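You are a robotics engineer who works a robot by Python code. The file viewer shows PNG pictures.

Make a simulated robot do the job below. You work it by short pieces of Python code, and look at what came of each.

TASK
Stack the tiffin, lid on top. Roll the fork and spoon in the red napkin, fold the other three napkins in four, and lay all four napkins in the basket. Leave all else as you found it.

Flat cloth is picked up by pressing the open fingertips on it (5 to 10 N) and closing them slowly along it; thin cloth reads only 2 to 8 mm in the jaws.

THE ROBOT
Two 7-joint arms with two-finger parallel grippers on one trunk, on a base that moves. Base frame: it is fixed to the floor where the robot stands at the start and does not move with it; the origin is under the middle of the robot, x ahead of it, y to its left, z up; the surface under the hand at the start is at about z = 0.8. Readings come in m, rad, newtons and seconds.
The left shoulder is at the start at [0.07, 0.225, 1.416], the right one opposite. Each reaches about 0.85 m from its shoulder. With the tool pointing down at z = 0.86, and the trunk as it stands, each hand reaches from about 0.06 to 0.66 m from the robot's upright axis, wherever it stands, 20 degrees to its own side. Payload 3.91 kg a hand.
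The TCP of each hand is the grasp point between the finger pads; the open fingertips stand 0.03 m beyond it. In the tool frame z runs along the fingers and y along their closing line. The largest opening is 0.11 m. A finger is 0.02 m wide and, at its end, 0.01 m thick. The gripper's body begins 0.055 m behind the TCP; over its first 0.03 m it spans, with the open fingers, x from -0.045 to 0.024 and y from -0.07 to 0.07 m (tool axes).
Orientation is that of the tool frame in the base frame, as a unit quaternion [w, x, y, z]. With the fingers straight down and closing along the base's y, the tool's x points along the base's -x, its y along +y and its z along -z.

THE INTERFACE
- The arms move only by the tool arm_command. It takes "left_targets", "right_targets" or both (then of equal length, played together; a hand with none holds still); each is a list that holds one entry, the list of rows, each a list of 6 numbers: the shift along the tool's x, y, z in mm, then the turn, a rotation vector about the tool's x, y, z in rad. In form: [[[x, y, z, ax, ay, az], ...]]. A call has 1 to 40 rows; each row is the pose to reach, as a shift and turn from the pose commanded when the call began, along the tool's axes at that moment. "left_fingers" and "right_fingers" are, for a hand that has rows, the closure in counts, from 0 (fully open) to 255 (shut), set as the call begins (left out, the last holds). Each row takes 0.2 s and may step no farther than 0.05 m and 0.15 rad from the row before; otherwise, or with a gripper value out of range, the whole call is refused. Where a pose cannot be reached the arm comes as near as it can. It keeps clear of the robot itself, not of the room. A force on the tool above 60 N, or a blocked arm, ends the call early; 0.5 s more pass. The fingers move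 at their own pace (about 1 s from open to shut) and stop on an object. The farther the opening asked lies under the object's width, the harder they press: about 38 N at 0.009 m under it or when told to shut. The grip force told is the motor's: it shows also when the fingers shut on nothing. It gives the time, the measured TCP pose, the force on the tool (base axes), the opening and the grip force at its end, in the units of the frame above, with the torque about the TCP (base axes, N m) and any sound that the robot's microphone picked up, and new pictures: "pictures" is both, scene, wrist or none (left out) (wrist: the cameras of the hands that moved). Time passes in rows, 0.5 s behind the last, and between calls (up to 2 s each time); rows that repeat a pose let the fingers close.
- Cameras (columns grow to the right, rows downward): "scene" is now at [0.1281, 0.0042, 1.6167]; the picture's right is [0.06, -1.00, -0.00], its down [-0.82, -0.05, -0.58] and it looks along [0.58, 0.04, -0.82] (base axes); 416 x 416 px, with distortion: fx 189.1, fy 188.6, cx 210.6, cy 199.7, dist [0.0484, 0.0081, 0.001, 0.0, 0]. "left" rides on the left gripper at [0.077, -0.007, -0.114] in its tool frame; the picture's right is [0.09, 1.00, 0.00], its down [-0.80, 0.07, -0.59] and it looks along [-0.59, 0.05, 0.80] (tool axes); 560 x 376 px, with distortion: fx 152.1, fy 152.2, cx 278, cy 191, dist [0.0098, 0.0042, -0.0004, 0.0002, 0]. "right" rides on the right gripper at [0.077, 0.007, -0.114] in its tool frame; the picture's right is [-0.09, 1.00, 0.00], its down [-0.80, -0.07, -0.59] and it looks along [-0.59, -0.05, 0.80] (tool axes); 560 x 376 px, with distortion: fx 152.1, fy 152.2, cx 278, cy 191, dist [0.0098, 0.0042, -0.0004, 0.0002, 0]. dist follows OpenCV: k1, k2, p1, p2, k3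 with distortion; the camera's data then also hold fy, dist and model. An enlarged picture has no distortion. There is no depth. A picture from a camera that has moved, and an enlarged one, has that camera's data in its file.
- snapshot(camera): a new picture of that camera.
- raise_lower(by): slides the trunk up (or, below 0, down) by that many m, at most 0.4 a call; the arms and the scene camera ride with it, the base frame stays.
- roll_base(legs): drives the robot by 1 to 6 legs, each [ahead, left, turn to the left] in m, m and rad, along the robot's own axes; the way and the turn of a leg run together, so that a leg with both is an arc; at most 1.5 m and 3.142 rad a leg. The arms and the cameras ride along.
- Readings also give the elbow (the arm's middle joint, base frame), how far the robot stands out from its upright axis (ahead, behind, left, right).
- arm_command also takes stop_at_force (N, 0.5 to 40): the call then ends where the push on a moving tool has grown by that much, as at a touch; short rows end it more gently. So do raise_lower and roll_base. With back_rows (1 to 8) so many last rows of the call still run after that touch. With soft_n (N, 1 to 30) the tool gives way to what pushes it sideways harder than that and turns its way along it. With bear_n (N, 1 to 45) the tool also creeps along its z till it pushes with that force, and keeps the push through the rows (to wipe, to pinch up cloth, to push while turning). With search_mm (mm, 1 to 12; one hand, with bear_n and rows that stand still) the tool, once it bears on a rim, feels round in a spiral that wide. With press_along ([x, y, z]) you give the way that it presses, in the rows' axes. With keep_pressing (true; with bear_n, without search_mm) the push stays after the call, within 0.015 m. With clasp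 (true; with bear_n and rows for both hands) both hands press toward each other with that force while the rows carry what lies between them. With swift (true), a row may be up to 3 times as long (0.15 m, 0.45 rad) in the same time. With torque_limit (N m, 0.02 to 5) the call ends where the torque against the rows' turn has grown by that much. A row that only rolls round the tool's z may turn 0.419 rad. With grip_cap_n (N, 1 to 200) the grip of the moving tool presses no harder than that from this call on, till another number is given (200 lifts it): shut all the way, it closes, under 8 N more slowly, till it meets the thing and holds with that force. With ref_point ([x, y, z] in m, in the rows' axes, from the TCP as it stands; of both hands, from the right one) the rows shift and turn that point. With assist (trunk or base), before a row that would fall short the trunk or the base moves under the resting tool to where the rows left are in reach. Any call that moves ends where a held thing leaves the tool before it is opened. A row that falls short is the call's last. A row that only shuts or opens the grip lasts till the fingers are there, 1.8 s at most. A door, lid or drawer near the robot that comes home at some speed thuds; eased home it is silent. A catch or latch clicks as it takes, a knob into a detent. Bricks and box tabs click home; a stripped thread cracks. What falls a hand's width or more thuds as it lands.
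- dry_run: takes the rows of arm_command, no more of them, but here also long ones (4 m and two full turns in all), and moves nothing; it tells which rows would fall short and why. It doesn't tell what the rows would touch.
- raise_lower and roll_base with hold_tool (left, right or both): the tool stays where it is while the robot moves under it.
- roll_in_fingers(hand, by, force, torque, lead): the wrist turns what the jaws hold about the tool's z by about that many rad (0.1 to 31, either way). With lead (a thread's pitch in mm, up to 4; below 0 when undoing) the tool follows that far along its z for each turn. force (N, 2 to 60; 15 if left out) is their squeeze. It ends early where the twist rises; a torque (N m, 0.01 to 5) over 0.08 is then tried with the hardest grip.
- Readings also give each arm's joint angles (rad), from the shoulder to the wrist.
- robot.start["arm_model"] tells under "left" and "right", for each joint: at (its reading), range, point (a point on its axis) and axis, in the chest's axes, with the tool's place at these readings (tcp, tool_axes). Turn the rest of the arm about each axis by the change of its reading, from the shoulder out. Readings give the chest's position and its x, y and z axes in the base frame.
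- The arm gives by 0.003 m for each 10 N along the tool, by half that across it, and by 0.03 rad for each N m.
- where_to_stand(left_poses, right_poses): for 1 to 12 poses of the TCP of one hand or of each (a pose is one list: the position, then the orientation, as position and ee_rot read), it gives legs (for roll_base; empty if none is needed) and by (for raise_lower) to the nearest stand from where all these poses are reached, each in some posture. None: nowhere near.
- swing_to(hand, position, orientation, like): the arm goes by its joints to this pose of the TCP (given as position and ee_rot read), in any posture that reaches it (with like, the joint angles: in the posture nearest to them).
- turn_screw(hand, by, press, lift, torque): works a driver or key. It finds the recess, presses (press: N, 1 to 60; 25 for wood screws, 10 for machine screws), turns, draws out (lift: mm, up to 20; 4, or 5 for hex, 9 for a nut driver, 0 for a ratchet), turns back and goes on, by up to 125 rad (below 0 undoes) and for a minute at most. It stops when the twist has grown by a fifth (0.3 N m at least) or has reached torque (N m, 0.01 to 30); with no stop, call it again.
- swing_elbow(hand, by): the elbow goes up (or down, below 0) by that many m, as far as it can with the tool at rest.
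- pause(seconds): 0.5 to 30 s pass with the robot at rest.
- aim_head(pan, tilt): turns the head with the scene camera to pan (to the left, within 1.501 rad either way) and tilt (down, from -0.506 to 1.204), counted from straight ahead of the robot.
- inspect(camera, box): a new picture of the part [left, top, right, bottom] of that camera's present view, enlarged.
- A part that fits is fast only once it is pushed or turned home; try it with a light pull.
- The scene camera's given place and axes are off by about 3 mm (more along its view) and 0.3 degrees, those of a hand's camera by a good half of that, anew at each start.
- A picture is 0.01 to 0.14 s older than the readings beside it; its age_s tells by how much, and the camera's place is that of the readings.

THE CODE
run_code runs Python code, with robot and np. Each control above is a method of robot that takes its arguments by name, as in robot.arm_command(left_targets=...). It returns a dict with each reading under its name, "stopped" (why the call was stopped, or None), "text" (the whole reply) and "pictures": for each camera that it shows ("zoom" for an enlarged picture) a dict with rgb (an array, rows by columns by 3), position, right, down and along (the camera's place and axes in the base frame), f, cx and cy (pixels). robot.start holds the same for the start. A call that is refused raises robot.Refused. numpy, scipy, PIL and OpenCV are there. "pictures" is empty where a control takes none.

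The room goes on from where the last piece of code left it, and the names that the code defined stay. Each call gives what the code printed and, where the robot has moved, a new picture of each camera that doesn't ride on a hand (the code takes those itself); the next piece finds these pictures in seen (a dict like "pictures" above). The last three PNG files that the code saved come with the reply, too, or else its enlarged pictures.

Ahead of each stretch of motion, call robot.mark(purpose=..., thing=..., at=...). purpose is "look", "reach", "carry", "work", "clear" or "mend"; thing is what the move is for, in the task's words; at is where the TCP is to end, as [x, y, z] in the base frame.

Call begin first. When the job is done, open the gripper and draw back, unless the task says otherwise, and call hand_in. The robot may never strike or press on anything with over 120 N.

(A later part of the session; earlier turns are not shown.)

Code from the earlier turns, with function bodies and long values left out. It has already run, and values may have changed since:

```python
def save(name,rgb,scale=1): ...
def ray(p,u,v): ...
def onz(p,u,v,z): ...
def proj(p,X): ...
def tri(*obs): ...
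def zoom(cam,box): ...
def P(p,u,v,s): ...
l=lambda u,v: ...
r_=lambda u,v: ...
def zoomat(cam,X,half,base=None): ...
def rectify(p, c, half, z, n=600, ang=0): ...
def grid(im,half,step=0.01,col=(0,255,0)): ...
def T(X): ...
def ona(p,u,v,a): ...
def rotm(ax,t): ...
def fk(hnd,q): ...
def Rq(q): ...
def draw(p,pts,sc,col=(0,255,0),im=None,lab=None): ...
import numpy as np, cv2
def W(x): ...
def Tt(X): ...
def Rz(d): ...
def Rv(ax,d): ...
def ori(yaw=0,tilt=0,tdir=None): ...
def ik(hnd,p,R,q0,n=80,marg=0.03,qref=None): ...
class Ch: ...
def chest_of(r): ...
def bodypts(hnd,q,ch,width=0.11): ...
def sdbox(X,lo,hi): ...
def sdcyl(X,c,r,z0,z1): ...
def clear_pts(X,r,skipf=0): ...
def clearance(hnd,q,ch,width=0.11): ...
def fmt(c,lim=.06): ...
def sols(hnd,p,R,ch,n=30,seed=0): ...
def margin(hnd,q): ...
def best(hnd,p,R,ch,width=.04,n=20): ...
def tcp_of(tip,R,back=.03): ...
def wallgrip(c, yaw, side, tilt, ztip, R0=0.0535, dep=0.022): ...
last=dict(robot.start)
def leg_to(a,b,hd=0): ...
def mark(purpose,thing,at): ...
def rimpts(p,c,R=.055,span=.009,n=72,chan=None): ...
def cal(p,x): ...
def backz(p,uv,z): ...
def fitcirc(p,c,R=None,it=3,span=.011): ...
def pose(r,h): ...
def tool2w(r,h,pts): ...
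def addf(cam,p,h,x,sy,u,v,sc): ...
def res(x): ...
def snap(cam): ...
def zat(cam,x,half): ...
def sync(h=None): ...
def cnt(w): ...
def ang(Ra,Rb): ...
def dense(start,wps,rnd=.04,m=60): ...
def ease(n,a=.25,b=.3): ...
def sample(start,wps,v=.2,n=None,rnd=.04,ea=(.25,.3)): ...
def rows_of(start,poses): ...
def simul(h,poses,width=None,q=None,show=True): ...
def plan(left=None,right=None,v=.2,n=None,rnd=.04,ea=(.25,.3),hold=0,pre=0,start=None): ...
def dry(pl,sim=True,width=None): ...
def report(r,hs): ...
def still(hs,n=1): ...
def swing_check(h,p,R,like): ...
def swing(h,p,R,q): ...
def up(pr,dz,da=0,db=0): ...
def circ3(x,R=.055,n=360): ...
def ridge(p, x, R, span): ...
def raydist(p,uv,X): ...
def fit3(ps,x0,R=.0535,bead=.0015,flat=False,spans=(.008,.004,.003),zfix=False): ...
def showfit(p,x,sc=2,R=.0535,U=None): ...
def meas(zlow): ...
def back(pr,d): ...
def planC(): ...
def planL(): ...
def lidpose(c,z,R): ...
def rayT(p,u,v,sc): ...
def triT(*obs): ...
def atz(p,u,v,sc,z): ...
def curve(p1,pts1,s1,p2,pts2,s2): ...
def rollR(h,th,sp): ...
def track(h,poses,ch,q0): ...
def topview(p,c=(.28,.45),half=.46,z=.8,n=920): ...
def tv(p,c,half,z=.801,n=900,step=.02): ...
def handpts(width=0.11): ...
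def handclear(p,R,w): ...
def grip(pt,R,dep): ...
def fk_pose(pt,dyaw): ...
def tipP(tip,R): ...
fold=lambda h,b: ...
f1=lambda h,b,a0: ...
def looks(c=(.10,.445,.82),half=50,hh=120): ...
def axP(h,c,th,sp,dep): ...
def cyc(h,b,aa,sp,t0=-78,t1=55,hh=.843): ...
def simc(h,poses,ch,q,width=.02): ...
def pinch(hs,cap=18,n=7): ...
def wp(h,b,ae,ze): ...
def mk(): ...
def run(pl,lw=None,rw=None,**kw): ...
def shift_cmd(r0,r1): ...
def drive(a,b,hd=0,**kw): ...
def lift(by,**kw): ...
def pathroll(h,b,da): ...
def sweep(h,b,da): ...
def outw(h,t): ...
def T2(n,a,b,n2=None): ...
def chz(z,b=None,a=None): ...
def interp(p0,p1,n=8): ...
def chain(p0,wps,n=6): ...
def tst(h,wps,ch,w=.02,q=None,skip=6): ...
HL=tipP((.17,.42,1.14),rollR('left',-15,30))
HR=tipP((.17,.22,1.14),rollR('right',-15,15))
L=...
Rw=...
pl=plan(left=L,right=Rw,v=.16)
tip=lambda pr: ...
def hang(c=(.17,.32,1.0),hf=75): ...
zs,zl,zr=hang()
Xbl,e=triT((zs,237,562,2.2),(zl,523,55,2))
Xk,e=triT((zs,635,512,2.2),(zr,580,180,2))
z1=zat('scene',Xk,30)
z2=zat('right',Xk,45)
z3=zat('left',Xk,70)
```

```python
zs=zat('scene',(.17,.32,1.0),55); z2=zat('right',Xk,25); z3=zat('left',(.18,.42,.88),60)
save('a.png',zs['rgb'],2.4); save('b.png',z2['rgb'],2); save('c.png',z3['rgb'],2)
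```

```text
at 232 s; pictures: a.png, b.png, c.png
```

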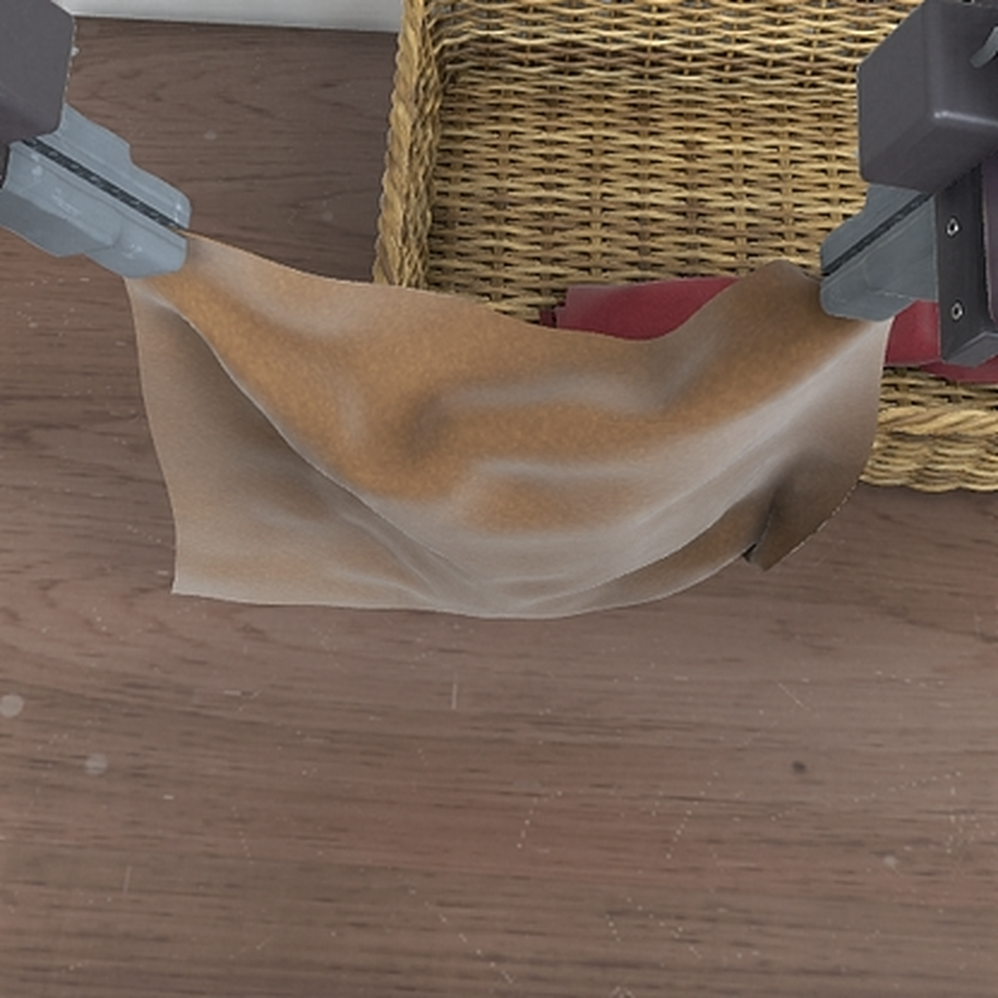

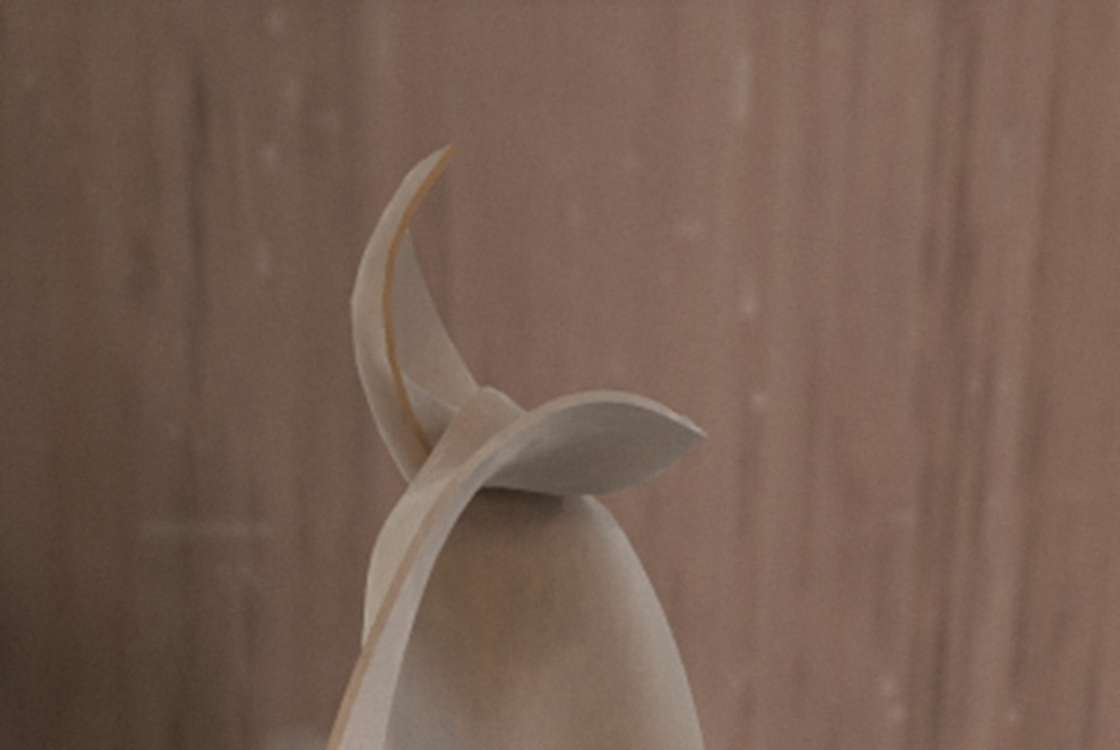

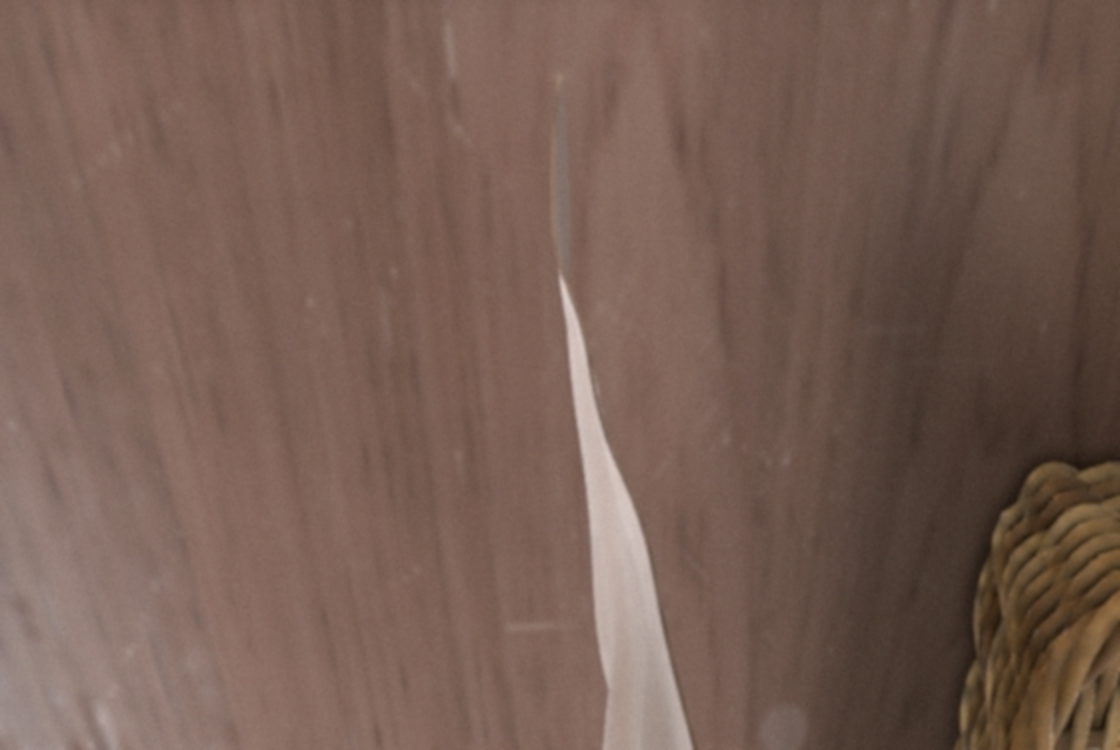

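```python
Xbl,e=triT((zs,172,594,2.4),(z3,560,75,2)); print('bottom left',Xbl,e,np.linalg.norm(Xbl-[.17,.42,1.1405]))
print('tip A',triT((zs,766,570,2.4),(z2,705,435,2)))
print('tip A2',triT((zs,745,557,2.4),(z2,600,493,2)))
o,d=rayT(z2,452,147,2); print('ray of far tip',[o+d*(z-o[2])/d[2] for z in (.95,.92,.89,.86,.83)])
zz=zat('scene',(.19,.22,.92),22)
pts=[W(o+d*(z-o[2])/d[2]) for z in (.95,.92,.89,.86,.83)]
im=draw(zz,pts,2.4); 
save('a.png',im,1) if im is not None else None
# top hem trace, assuming it lies near the plane a=.17
tr_=[(187,232),(240,250),(300,270),(370,285),(470,297),(540,325),(600,337),(660,339),(700,312),(735,280),(775,261),(800,263),(822,280)]
for a0 in (.155,.17,.185):
    P_=[]
    for u,v in tr_:
        o,d=rayT(zs,u,v,2.4); P_.append(o+d*(a0-o[0])/d[0])
    P_=np.array(P_); print(a0,np.linalg.norm(np.diff(P_,axis=0),axis=1).sum(),P_[0],P_[-1],P_[:,2].min())
```

```text
bottom left [0.1849 0.4507 0.8762] [0.0002, 0.0002] 0.2664553309258884
tip A (array([0.1772, 0.2123, 0.9428]), [0.001, 0.001])
tip A2 (array([0.1867, 0.219 , 0.935 ]), [0.0006, 0.0006])
ray of far tip [array([0.1949, 0.1902, 0.95  ]), array([0.2011, 0.1985, 0.92  ]), array([0.2073, 0.2068, 0.89  ]), array([0.2135, 0.215 , 0.86  ]), array([0.2196, 0.2233, 0.83  ])]
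0.155 0.20643688970699633 [0.155  0.4076 1.1633] [0.155  0.2334 1.1574] 1.1243703541230576
0.17 0.21718286269874923 [0.17  0.412 1.144] [0.17   0.2288 1.1377] 1.1030027613688433
0.185 0.2279288356905021 [0.185  0.4164 1.1247] [0.185  0.2241 1.1181] 1.0816351686146293
at 232 s; pictures: a.png
```

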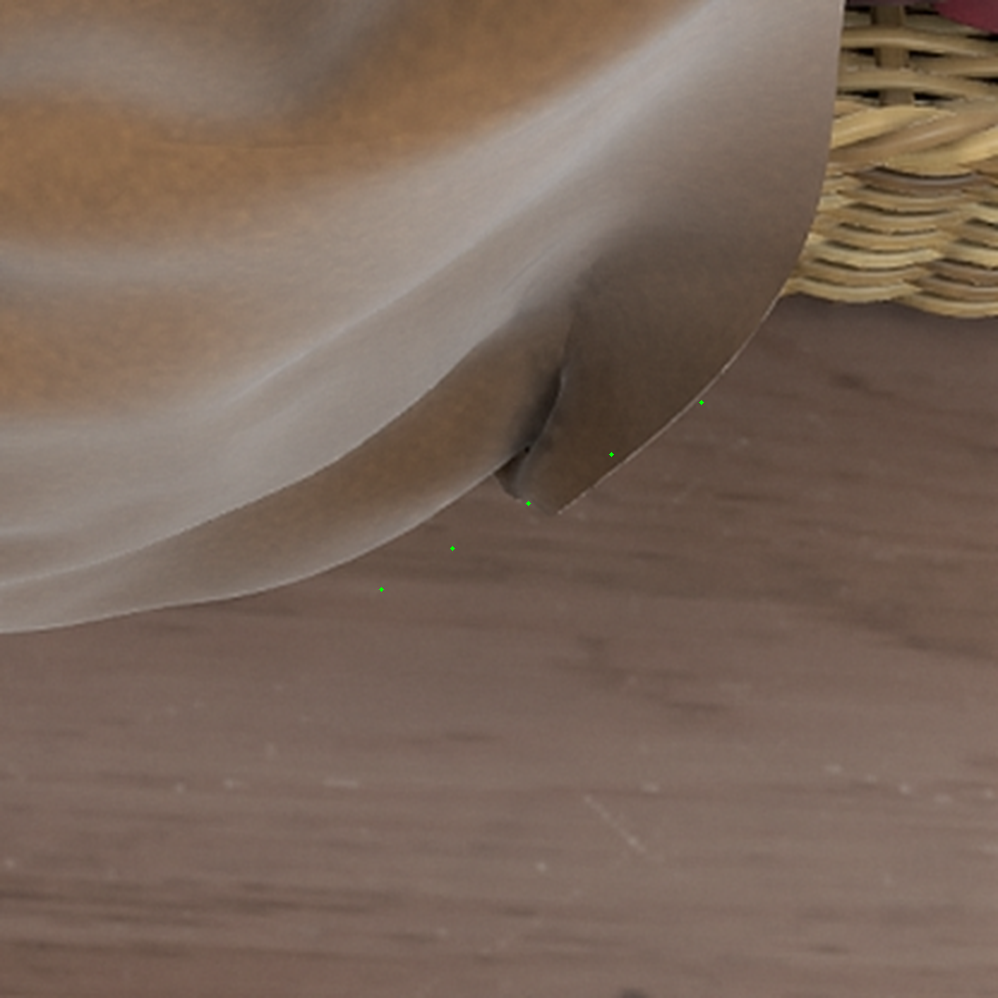

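```python
BC=.32
HL=tipP((.115,BC+.118,1.10),rollR('left',0,30)); HR=tipP((.115,BC-.118,1.093),rollR('right',0,18))
pl=plan(left=[HL],right=[HR],v=.07)
t=dry(pl,width=.003)
if 'every' in t:
    mark('work','brown napkin',HL[0])
    r=run(pl)
```

```text
sim left 9 rows err 0.0001 margin 0.27 {} q [ 1.9   1.16 -1.89  2.24 -1.    0.33  1.17]
 sim right 9 rows err 0.0002 margin 0.27 {} q [ 1.97  0.98 -1.91  2.24 -1.13  0.27  1.31]
 dry: every row is in reach
left tcp [0.1144 0.4531 1.1264] tip [0.1143 0.438  1.1005] err mm [-0.6  0.1  0.4] 0.004 rad F [0.1 0.9 0. ] M [-0.26 -0.01  0.09] w 0.0016 gf 23.5 q [ 1.93  1.17 -1.91  2.26 -0.99  0.34  1.18]
right tcp [0.1148 0.1929 1.1208] tip [0.1149 0.2021 1.0922] err mm [-0.2  0.2 -0.7] 0.006 rad F [ 2.7 -1.9 -0.3] M [0.44 0.37 0.18] w 0.0016 gf 21.2 q [ 1.99  0.98 -1.91  2.26 -1.13  0.26  1.32]
t 234.4 chest z 1.3402 stopped: None left joints allow a turn about the tool's z of: [4.189, -1.745] right joints allow a turn about the tool's z of: [1.745, -4.363]
at 235 s; pictures: scene
```

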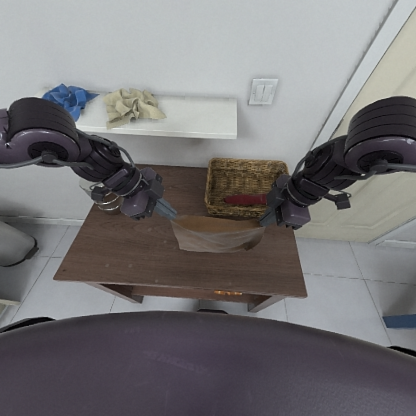

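```python
zs=zat('scene',(.115,.32,.98),60); z2=zat('right',(.125,.20,.90),60); z3=zat('left',(.125,.44,.90),80)
save('a.png',zs['rgb'],2.4); save('b.png',z2['rgb'],2); save('c.png',z3['rgb'],2)
```

```text
at 235 s; pictures: a.png, b.png, c.png
```

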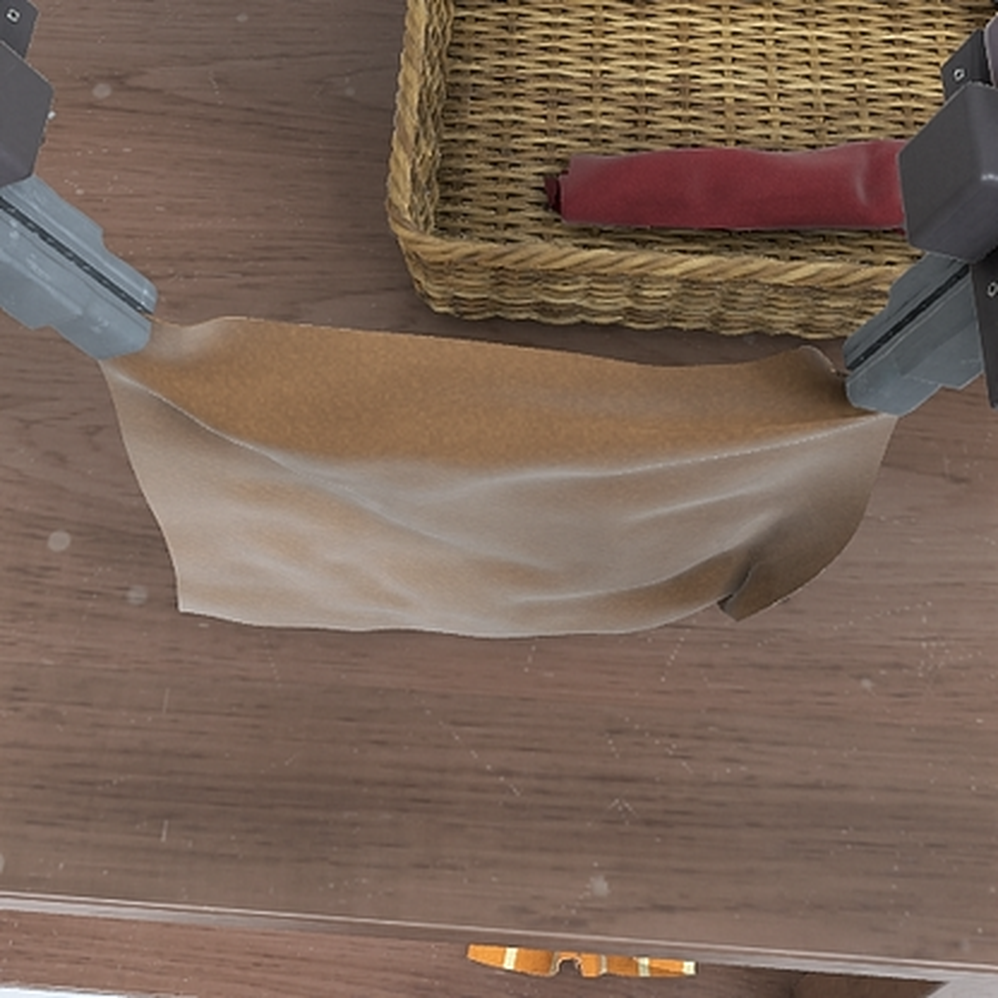

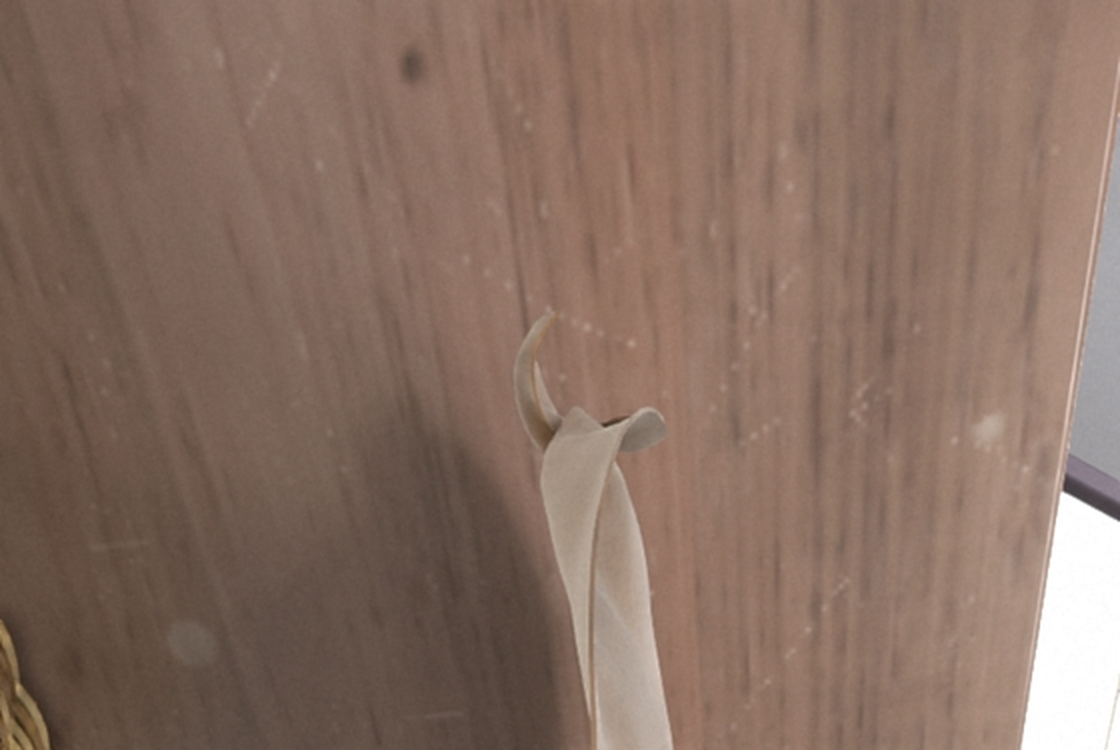

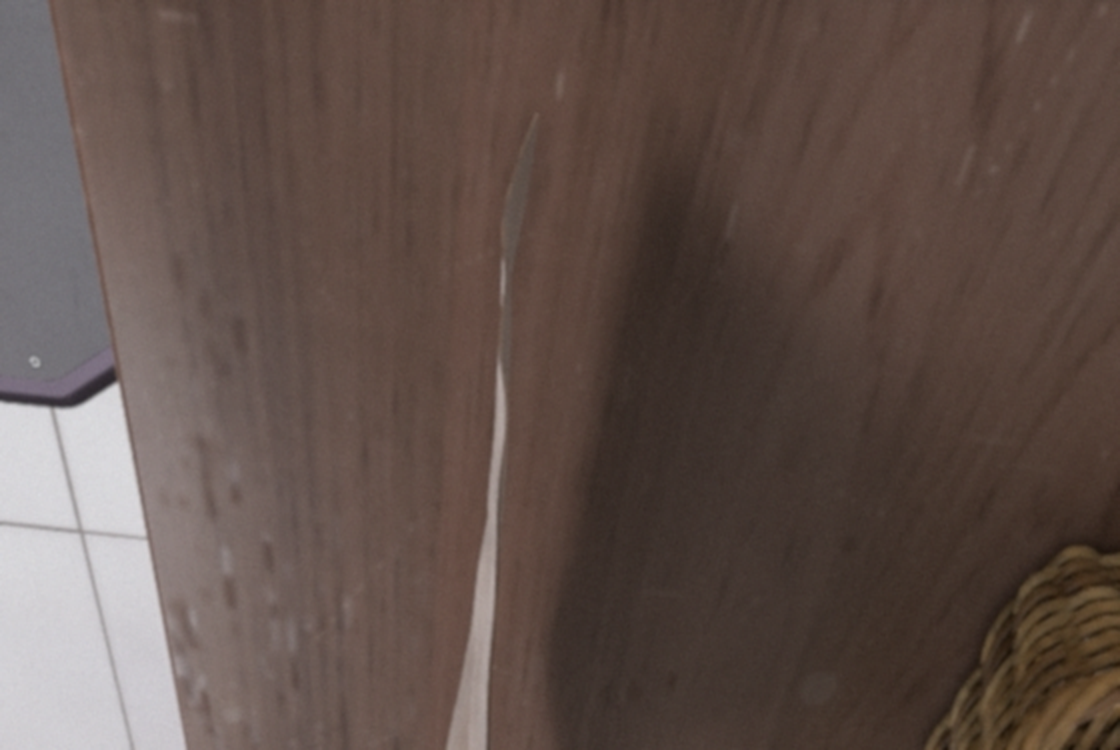

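```python
Rw=[tipP((.135,.235,1.16),ori(150,22,90)),tipP((.16,.26,1.20),ori(210,27,90)),tipP((.17,.27,1.21),ori(270,30,90))]
L=[tipP((.12,.445,1.11),rollR('left',0,42)),tipP((.15,.46,1.0),rollR('left',-5,82))]
pl=plan(left=L,right=Rw,v=.2)
t=dry(pl,width=.04)
print([round(float(np.linalg.norm(tip(a)-tip(b))),3) for a,b in zip(pl['left'],pl['right'])])
```

```text
sim left 34 rows err 0.0002 margin 0.27 {} q [ 1.18  1.16 -2.03  1.64  0.16  1.01  0.83]
 sim right 34 rows err 0.0002 margin 0.28 {} q [ 2.29  0.81 -2.02  2.03 -0.86  0.62 -1.69]
 dry: every row is in reach
[0.235, 0.234, 0.233, 0.232, 0.23, 0.228, 0.226, 0.225, 0.223, 0.222, 0.221, 0.221, 0.222, 0.224, 0.226, 0.229, 0.232, 0.235, 0.239, 0.243, 0.247, 0.251, 0.255, 0.259, 0.263, 0.267, 0.27, 0.273, 0.276, 0.278, 0.28, 0.282, 0.283, 0.284]
at 235 s; pictures: scene
```

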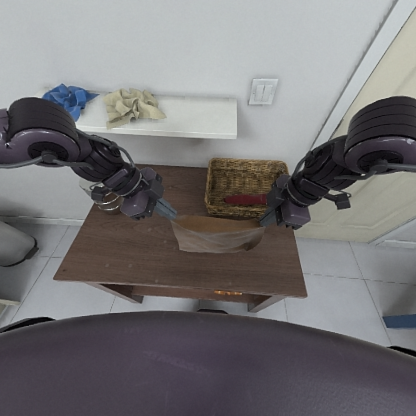

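```python
Rw=[tipP((.125,.228,1.16),ori(120,22,90)),tipP((.15,.255,1.205),ori(190,27,90)),tipP((.17,.27,1.21),ori(270,30,90))]
L=[tipP((.12,.44,1.13),rollR('left',0,40)),tipP((.15,.46,1.0),rollR('left',-5,82))]
pl=plan(left=L,right=Rw,v=.2,ea=(.12,.25))
t=dry(pl,width=.04)
print([round(float(np.linalg.norm(tip(a)-tip(b))),3) for a,b in zip(pl['left'],pl['right'])][:10])
if 'every' in t:
    mark('mend','brown napkin',L[-1][0])
    r=run(pl,lw=.04)
```

```text
sim left 31 rows err 0.0002 margin 0.27 {} q [ 1.18  1.16 -2.03  1.64  0.16  1.01  0.83]
 sim right 31 rows err 0.0002 margin 0.27 {} q [ 2.29  0.81 -2.02  2.03 -0.86  0.62 -1.69]
 dry: every row is in reach
[0.234, 0.231, 0.227, 0.222, 0.218, 0.215, 0.214, 0.214, 0.214, 0.216]
left tcp [0.1493 0.4901 1.0047] tip [0.1495 0.4604 1.0005] err mm [-0.3  0.4  0.5] 0.006 rad F [-0.9  1.4  1.8] M [ 0.03 -0.23  0.17] w 0.0397 gf 0.0 q [ 1.19  1.17 -2.04  1.66  0.15  1.01  0.81]
right tcp [0.1706 0.2556 1.2346] tip [0.1706 0.2707 1.2087] err mm [ 0.6  0.6 -1.4] 0.005 rad F [ 1.2 -1.8 -2. ] M [0.35 0.06 0.04] w 0.0016 gf 21.6 q [ 2.28  0.83 -2.01  2.05 -0.87  0.61 -1.68]
t 241.8 chest z 1.3398 stopped: None left joints allow a turn about the tool's z of: [4.014, -2.967] right joints allow a turn about the tool's z of: [4.887, -1.396]
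at 242 s; pictures: scene
```

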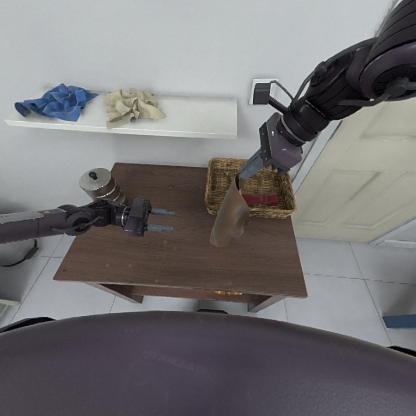

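```python
zs=zat('scene',(.17,.29,1.05),45); z3=zat('left',(.17,.29,1.03),130); z2=zat('right',(.17,.29,1.0),70)
save('a.png',zs['rgb'],2.4); save('c.png',z2['rgb'],2); save('b.png',z3['rgb'],2)
```

```text
at 243 s; pictures: a.png, c.png, b.png
```

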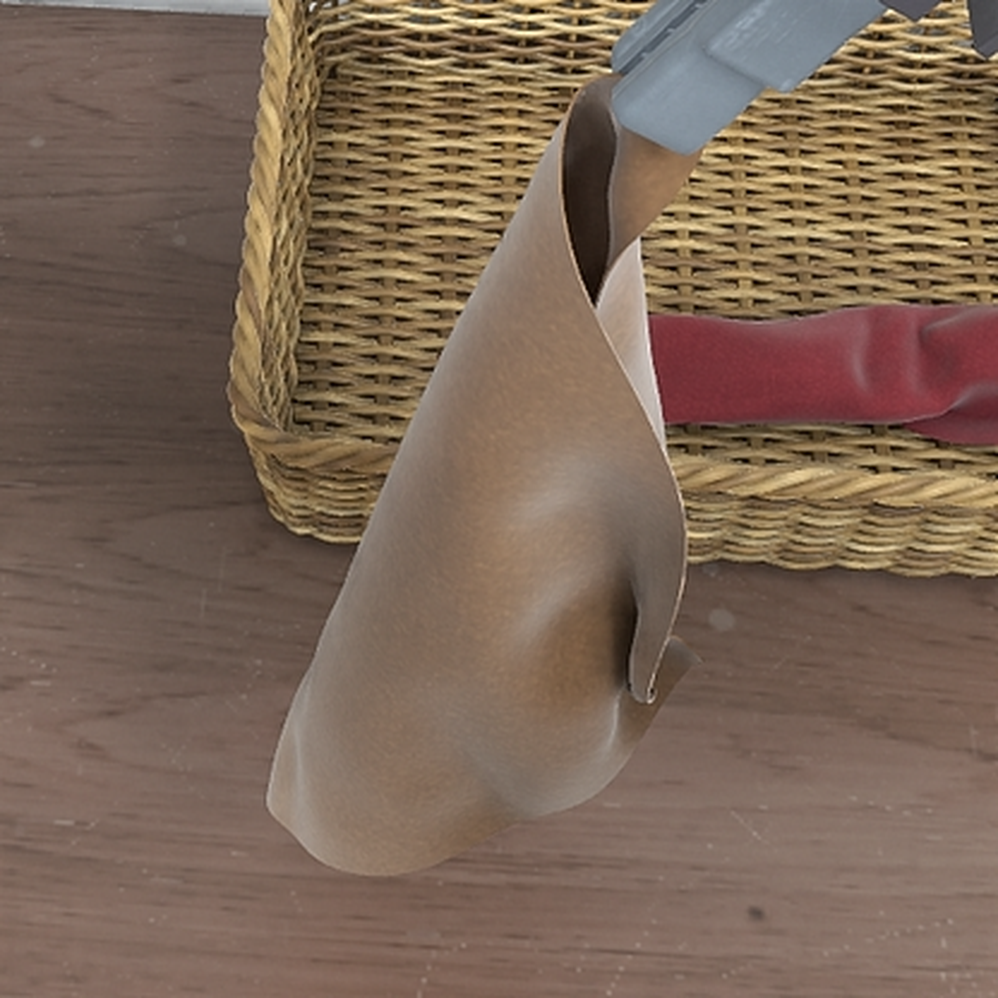

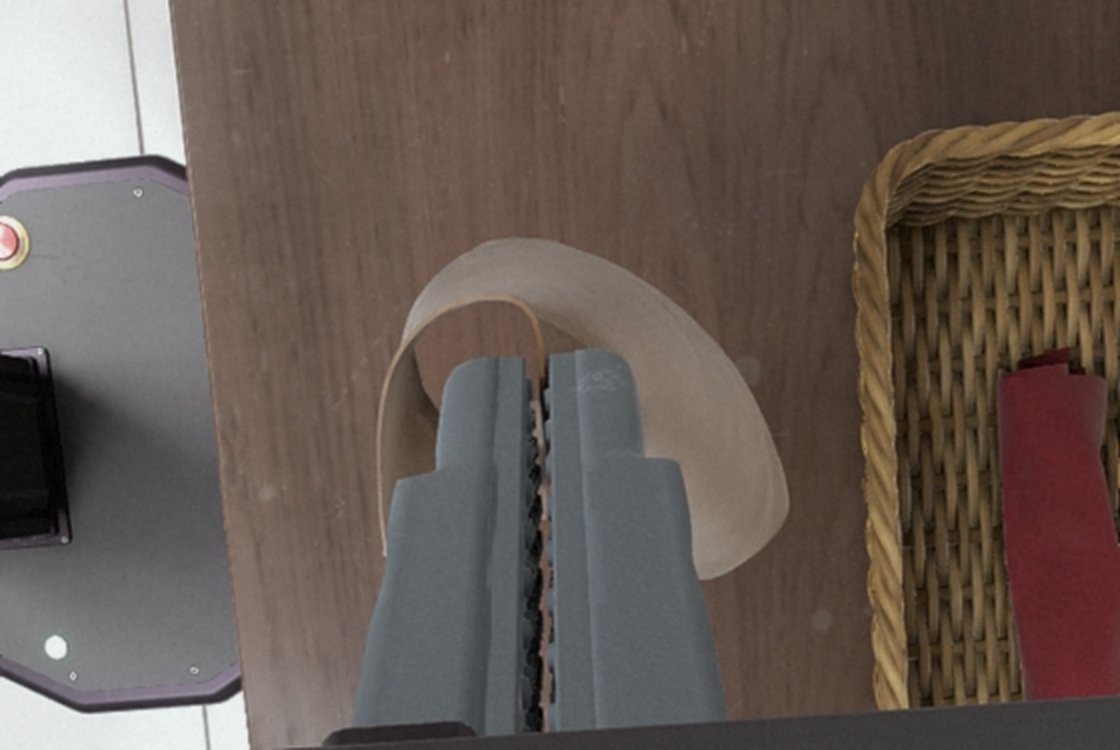

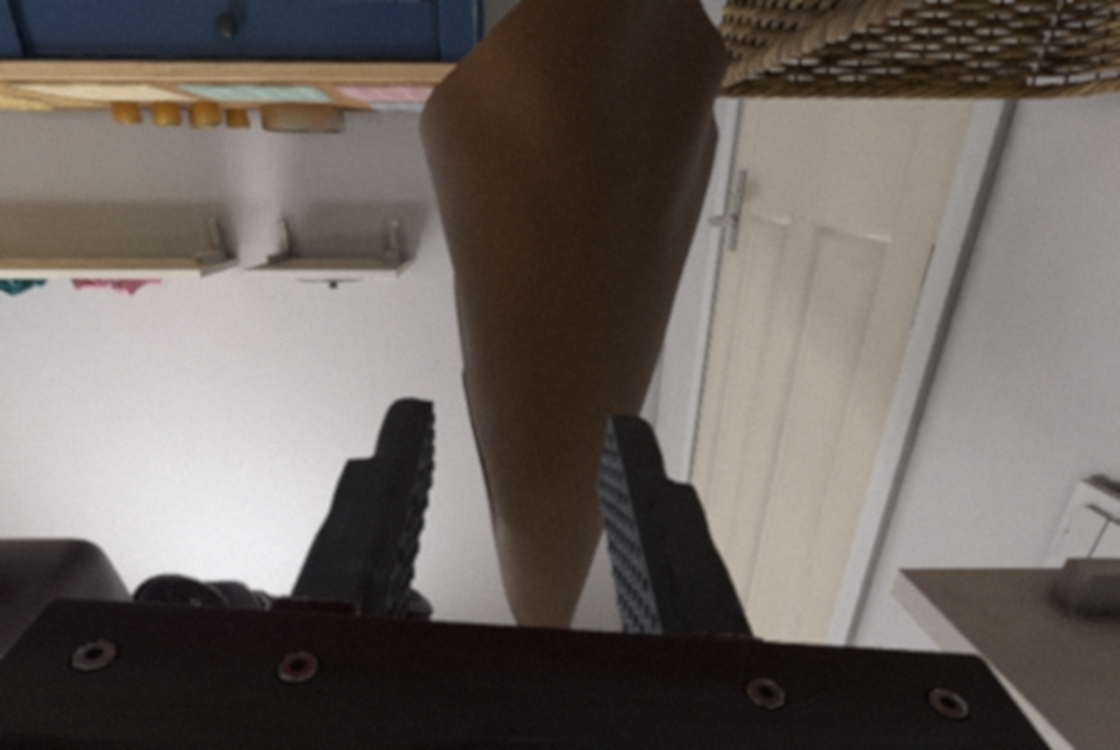

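```python
o,d=rayT(zs,705,662,2.4); print([o+d*(z-o[2])/d[2] for z in (1.0,.97,.94)])
Rw=[tipP((.17,.275,1.21),ori(185,25,90)),tipP((.17,.28,1.21),ori(100,20,90))]
pl=plan(right=Rw,v=.2,ea=(.15,.2))
t=dry(pl,width=.003)
if 'every' in t:
    mark('mend','brown napkin',Rw[-1][0])
    r=run(pl)
```

```text
[array([0.1512, 0.2263, 1.    ]), array([0.1671, 0.2209, 0.97  ]), array([0.1831, 0.2154, 0.94  ])]
 sim right 29 rows err 0.0001 margin 0.22 {} q [ 2.07  0.68 -1.69  1.93 -1.25  0.53  1.22]
 dry: every row is in reach
right tcp [0.17   0.2696 1.2378] tip [0.1698 0.28   1.2096] err mm [ 0.  -0.1 -0.4] 0.007 rad F [ 1.3 -1.2 -1.9] M [0.27 0.21 0.06] w 0.0016 gf 22.0 q [ 2.09  0.68 -1.7   1.95 -1.23  0.53  1.24]
t 250.1 chest z 1.3399 stopped: None right joints allow a turn about the tool's z of: [1.745, -4.538]
at 250 s; pictures: scene
```

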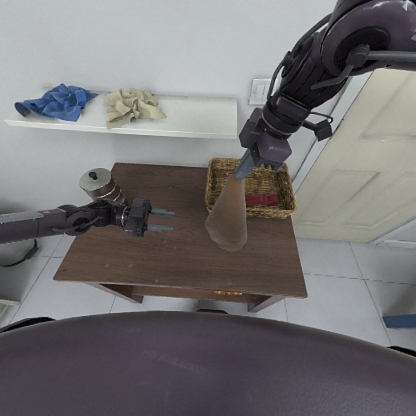

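```python
zs=zat('scene',(.17,.30,1.03),42); z3=zat('left',(.17,.31,.97),70); z2=zat('right',(.17,.31,1.0),70)
save('a.png',zs['rgb'],2.4); save('b.png',np.clip(z3['rgb'].astype(float)*1.7,0,255).astype(np.uint8),2); save('c.png',z2['rgb'],2)
```

```text
at 251 s; pictures: a.png, b.png, c.png
```

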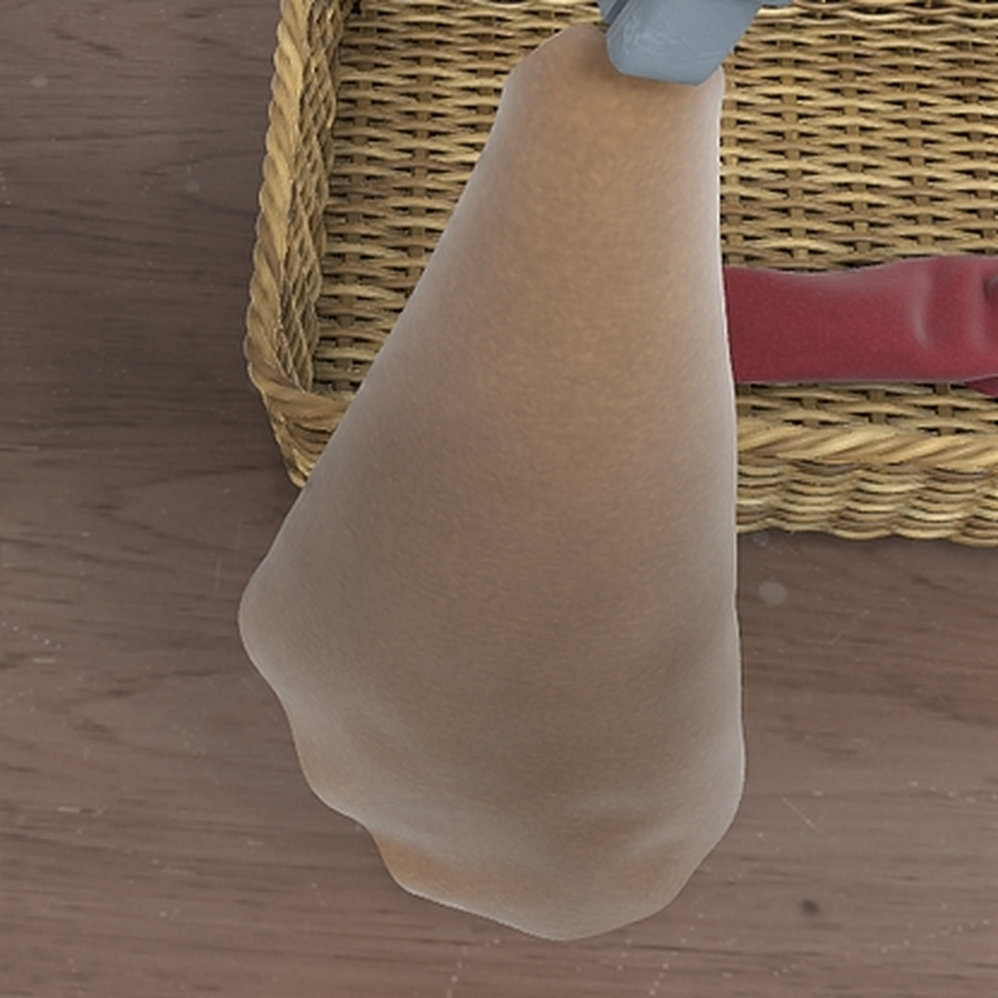

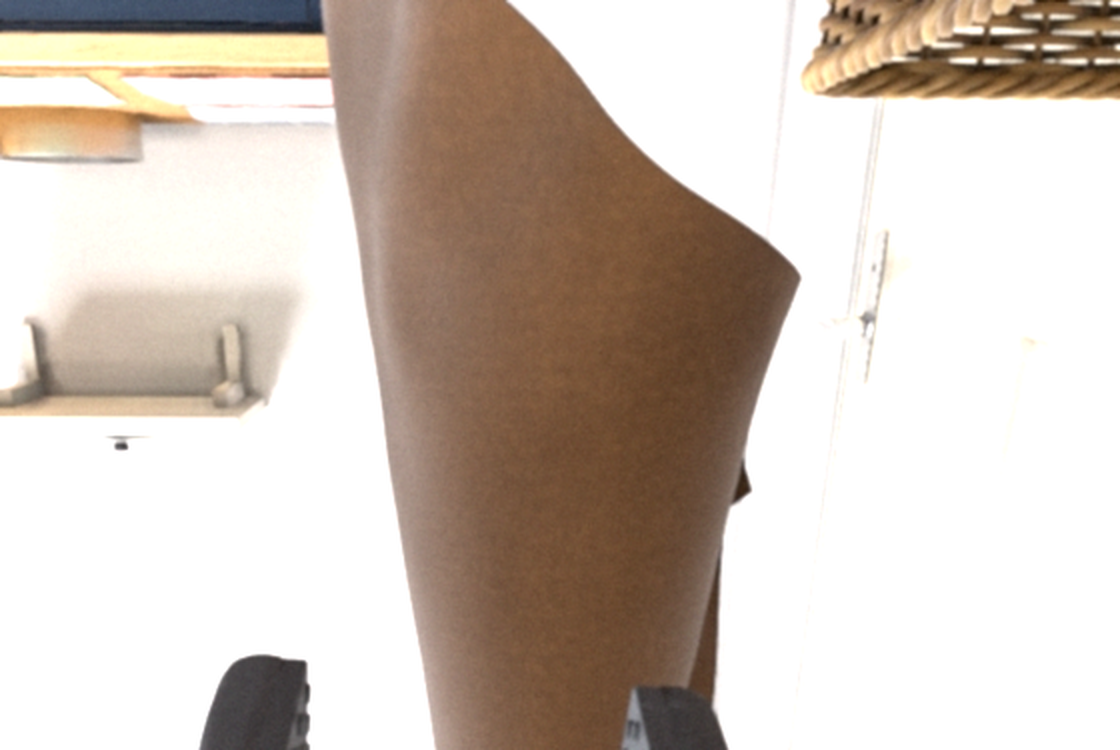

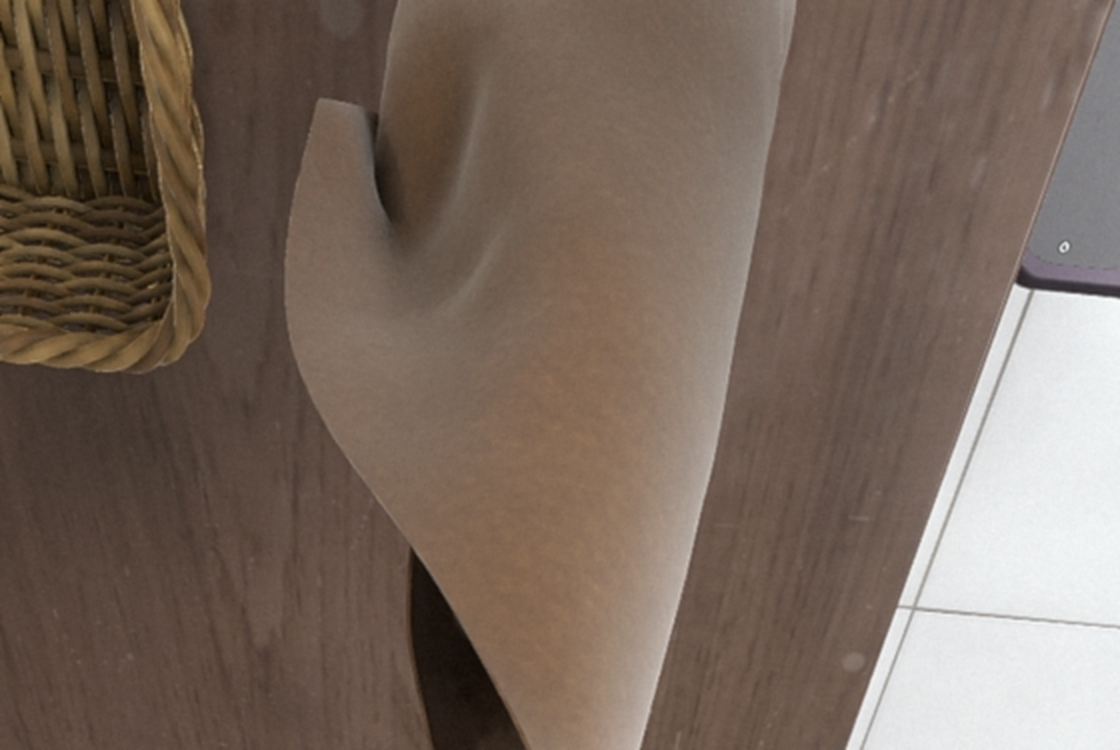

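```python
print('kink tip',triT((z3,750,490,2),(z2,320,98,2)))
z2b=zat('right',(.20,.28,.95),110); z3b=zat('left',(.17,.30,.98),150)
save('a.png',z2b['rgb'],2); save('b.png',np.clip(z3b['rgb'].astype(float)*1.5,0,255).astype(np.uint8),2)
print(Tt(z2b['position']),Tt(z3b['position']))
o,d=rayT(z3,800,277,2); print('lobe',[o+d*(b-o[1])/d[1] for b in (.38,.35,.32)])
print(triT((z3,800,277,2),(zs,240,620,2.4)))
```

```text
kink tip (array([0.2267, 0.2592, 1.003 ]), [0.002, 0.002])
[0.1768 0.1564 1.3189] [0.1474 0.6123 0.9438]
lobe [array([0.2055, 0.38  , 0.9483]), array([0.2131, 0.35  , 0.9488]), array([0.2206, 0.32  , 0.9494])]
(array([0.1941, 0.3712, 0.9414]), [0.0149, 0.0149])
at 251 s; pictures: a.png, b.png
```

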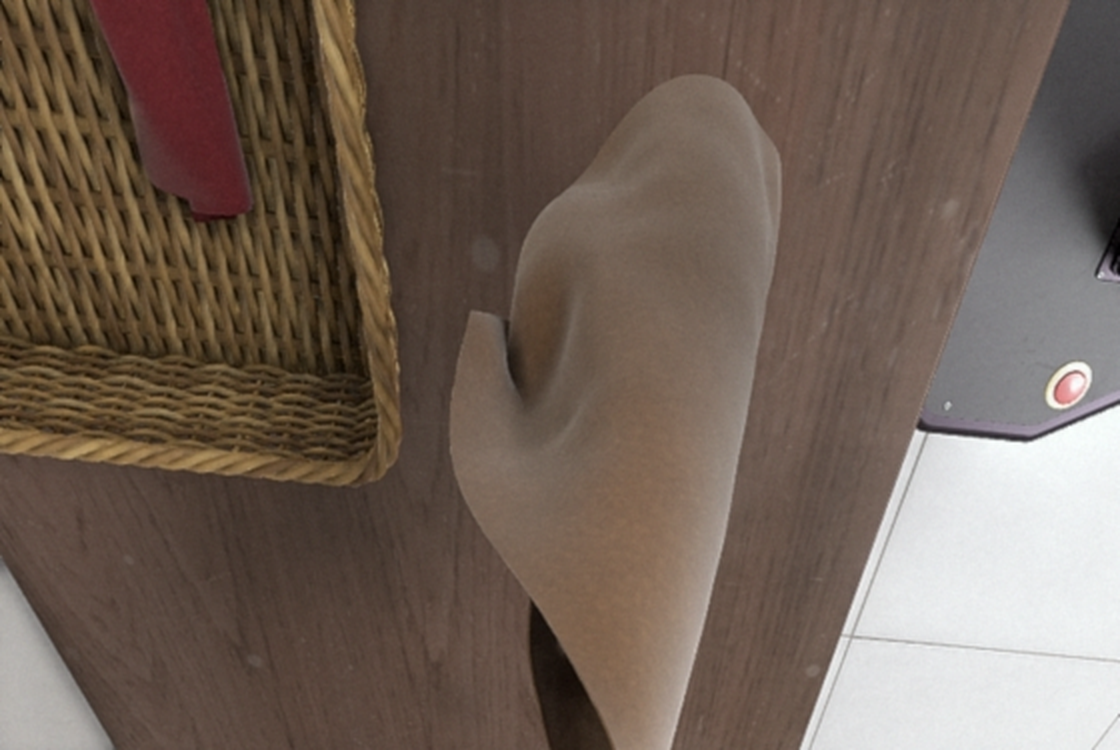

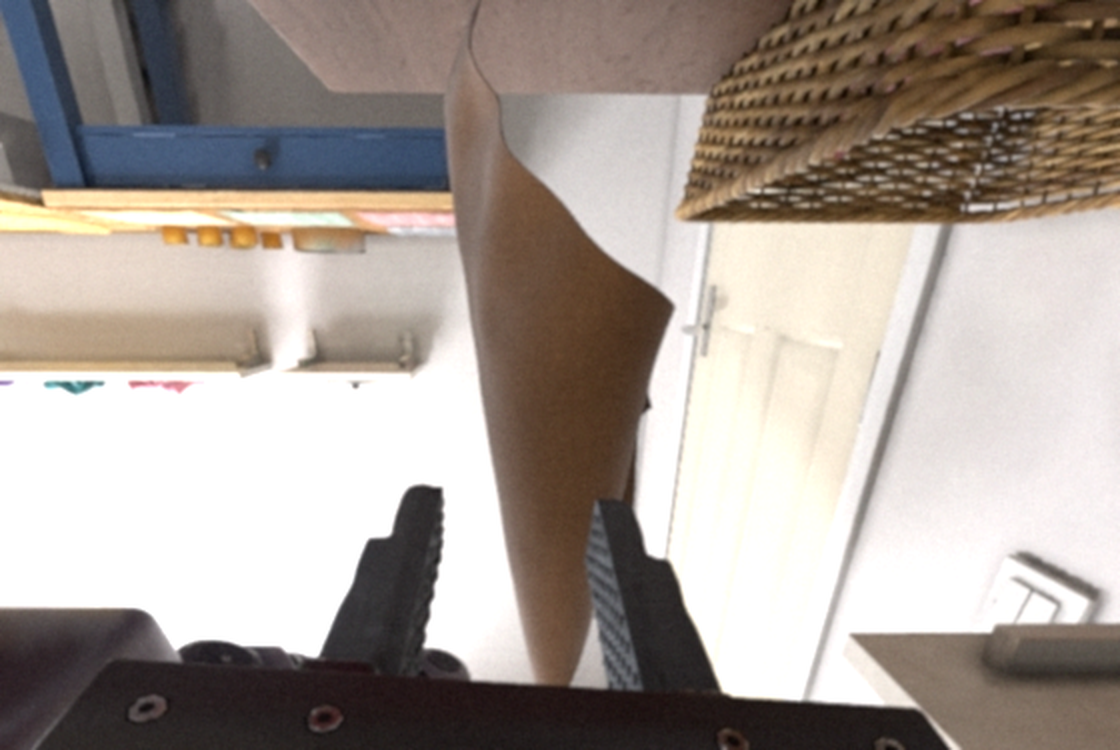

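```python
for H in (-50,-70):
  for bq in (.14,.19):
    print(H,bq)
    pl=plan(right=[tipP((.19,bq,1.205),ori(180+H,30,H))],v=.2)
    t=dry(pl,width=.003)
for hd in (-45,-65):
    Rl=Rz(hd+90)@rollR('left',0,80)
    pl=plan(left=[tipP((.15,.22,.97),Rl)],v=.2); print(hd,Rl[:,2]); t=dry(pl,width=.04)
```

```text
-50 0.14
 sim right 11 rows err 0.0002 margin 0.03 {} q [ 2.49  0.37 -2.14  2.09 -1.44  0.31  0.76]
 dry: every row is in reach
-50 0.19
 sim right 11 rows err 0.0002 margin 0.03 {} q [ 2.46  0.22 -2.08  2.   -1.44  0.37  0.83]
 dry: every row is in reach
-70 0.14
 sim right 10 rows err 0.0002 margin 0.03 {} q [ 2.5   0.2  -2.24  1.93 -1.44  0.5   0.99]
 dry: every row is in reach
-70 0.19
 sim right 10 rows err 0.0002 margin 0.03 {} q [ 2.48  0.06 -2.19  1.83 -1.44  0.57  1.04]
 dry: every row is in reach
-45 [ 0.6964 -0.6964 -0.1736]
 sim left 9 rows err 0.0000 margin 0.56 {} q [ 0.65  0.57 -1.86  1.85  0.79 -0.29  0.64]
 dry: every row is in reach
-65 [ 0.4162 -0.8925 -0.1736]
 sim left 8 rows err 0.0000 margin 0.55 {} q [ 0.85  0.68 -1.89  1.81  0.45  0.02  0.85]
 dry: every row is in reach
at 251 s; pictures: scene
```

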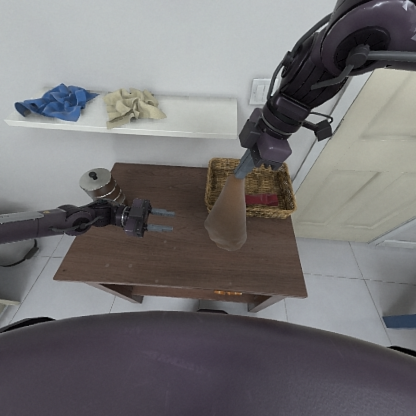

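```python
Rl=Rz(25)@rollR('left',0,85)
pl=plan(right=[tipP((.195,.18,1.205),ori(120,30,-60))],left=[tipP((.125,.345,.985),Rl)],v=.12)
t=dry(pl,width=.04)
if 'every' in t:
    mark('mend','brown napkin',pl['right'][-1][0])
    r=run(pl)
```

```text
sim left 17 rows err 0.0001 margin 0.54 {} q [ 0.84  1.04 -1.96  1.93  0.55  0.34  0.83]
 sim right 17 rows err 0.0002 margin 0.03 {} q [ 2.47  0.16 -2.14  1.92 -1.44  0.45  0.92]
 dry: every row is in reach
left tcp [0.1114 0.3733 0.9886] tip [0.124  0.3462 0.986 ] err mm [-1.   1.2  1. ] 0.002 rad F [-1.2  1.9  1.3] M [-0.01  0.05 -0.06] w 0.0397 gf 0.0 q [ 0.83  1.05 -1.96  1.94  0.55  0.34  0.82]
right tcp [0.1871 0.1925 1.2312] tip [0.1945 0.1795 1.2052] err mm [-0.4 -0.5  0.2] 0.005 rad F [-1.2  2.9  1.7] M [-0.33  0.1  -0.14] w 0.0016 gf 21.4 q [ 2.6   0.09 -2.26  1.96 -1.26  0.55  0.97]
t 255.0 chest z 1.3406 stopped: None left joints allow a turn about the tool's z of: [4.014, -2.269] right joints allow a turn about the tool's z of: [2.094, -4.189]
at 255 s; pictures: scene
```

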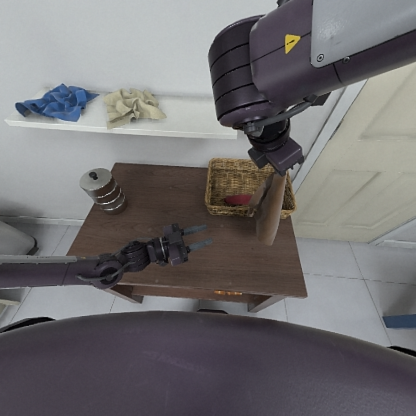

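```python
zs=zat('scene',(.18,.21,1.02),42); z3=zat('left',(.18,.22,.99),100); z2=zat('right',(.18,.21,1.0),70)
br=lambda im,k=1.6:np.clip(im.astype(float)*k,0,255).astype(np.uint8)
save('a.png',zs['rgb'],2.4); save('b.png',br(z3['rgb']),2); save('c.png',z2['rgb'],2)
```

```text
at 257 s; pictures: a.png, b.png, c.png
```

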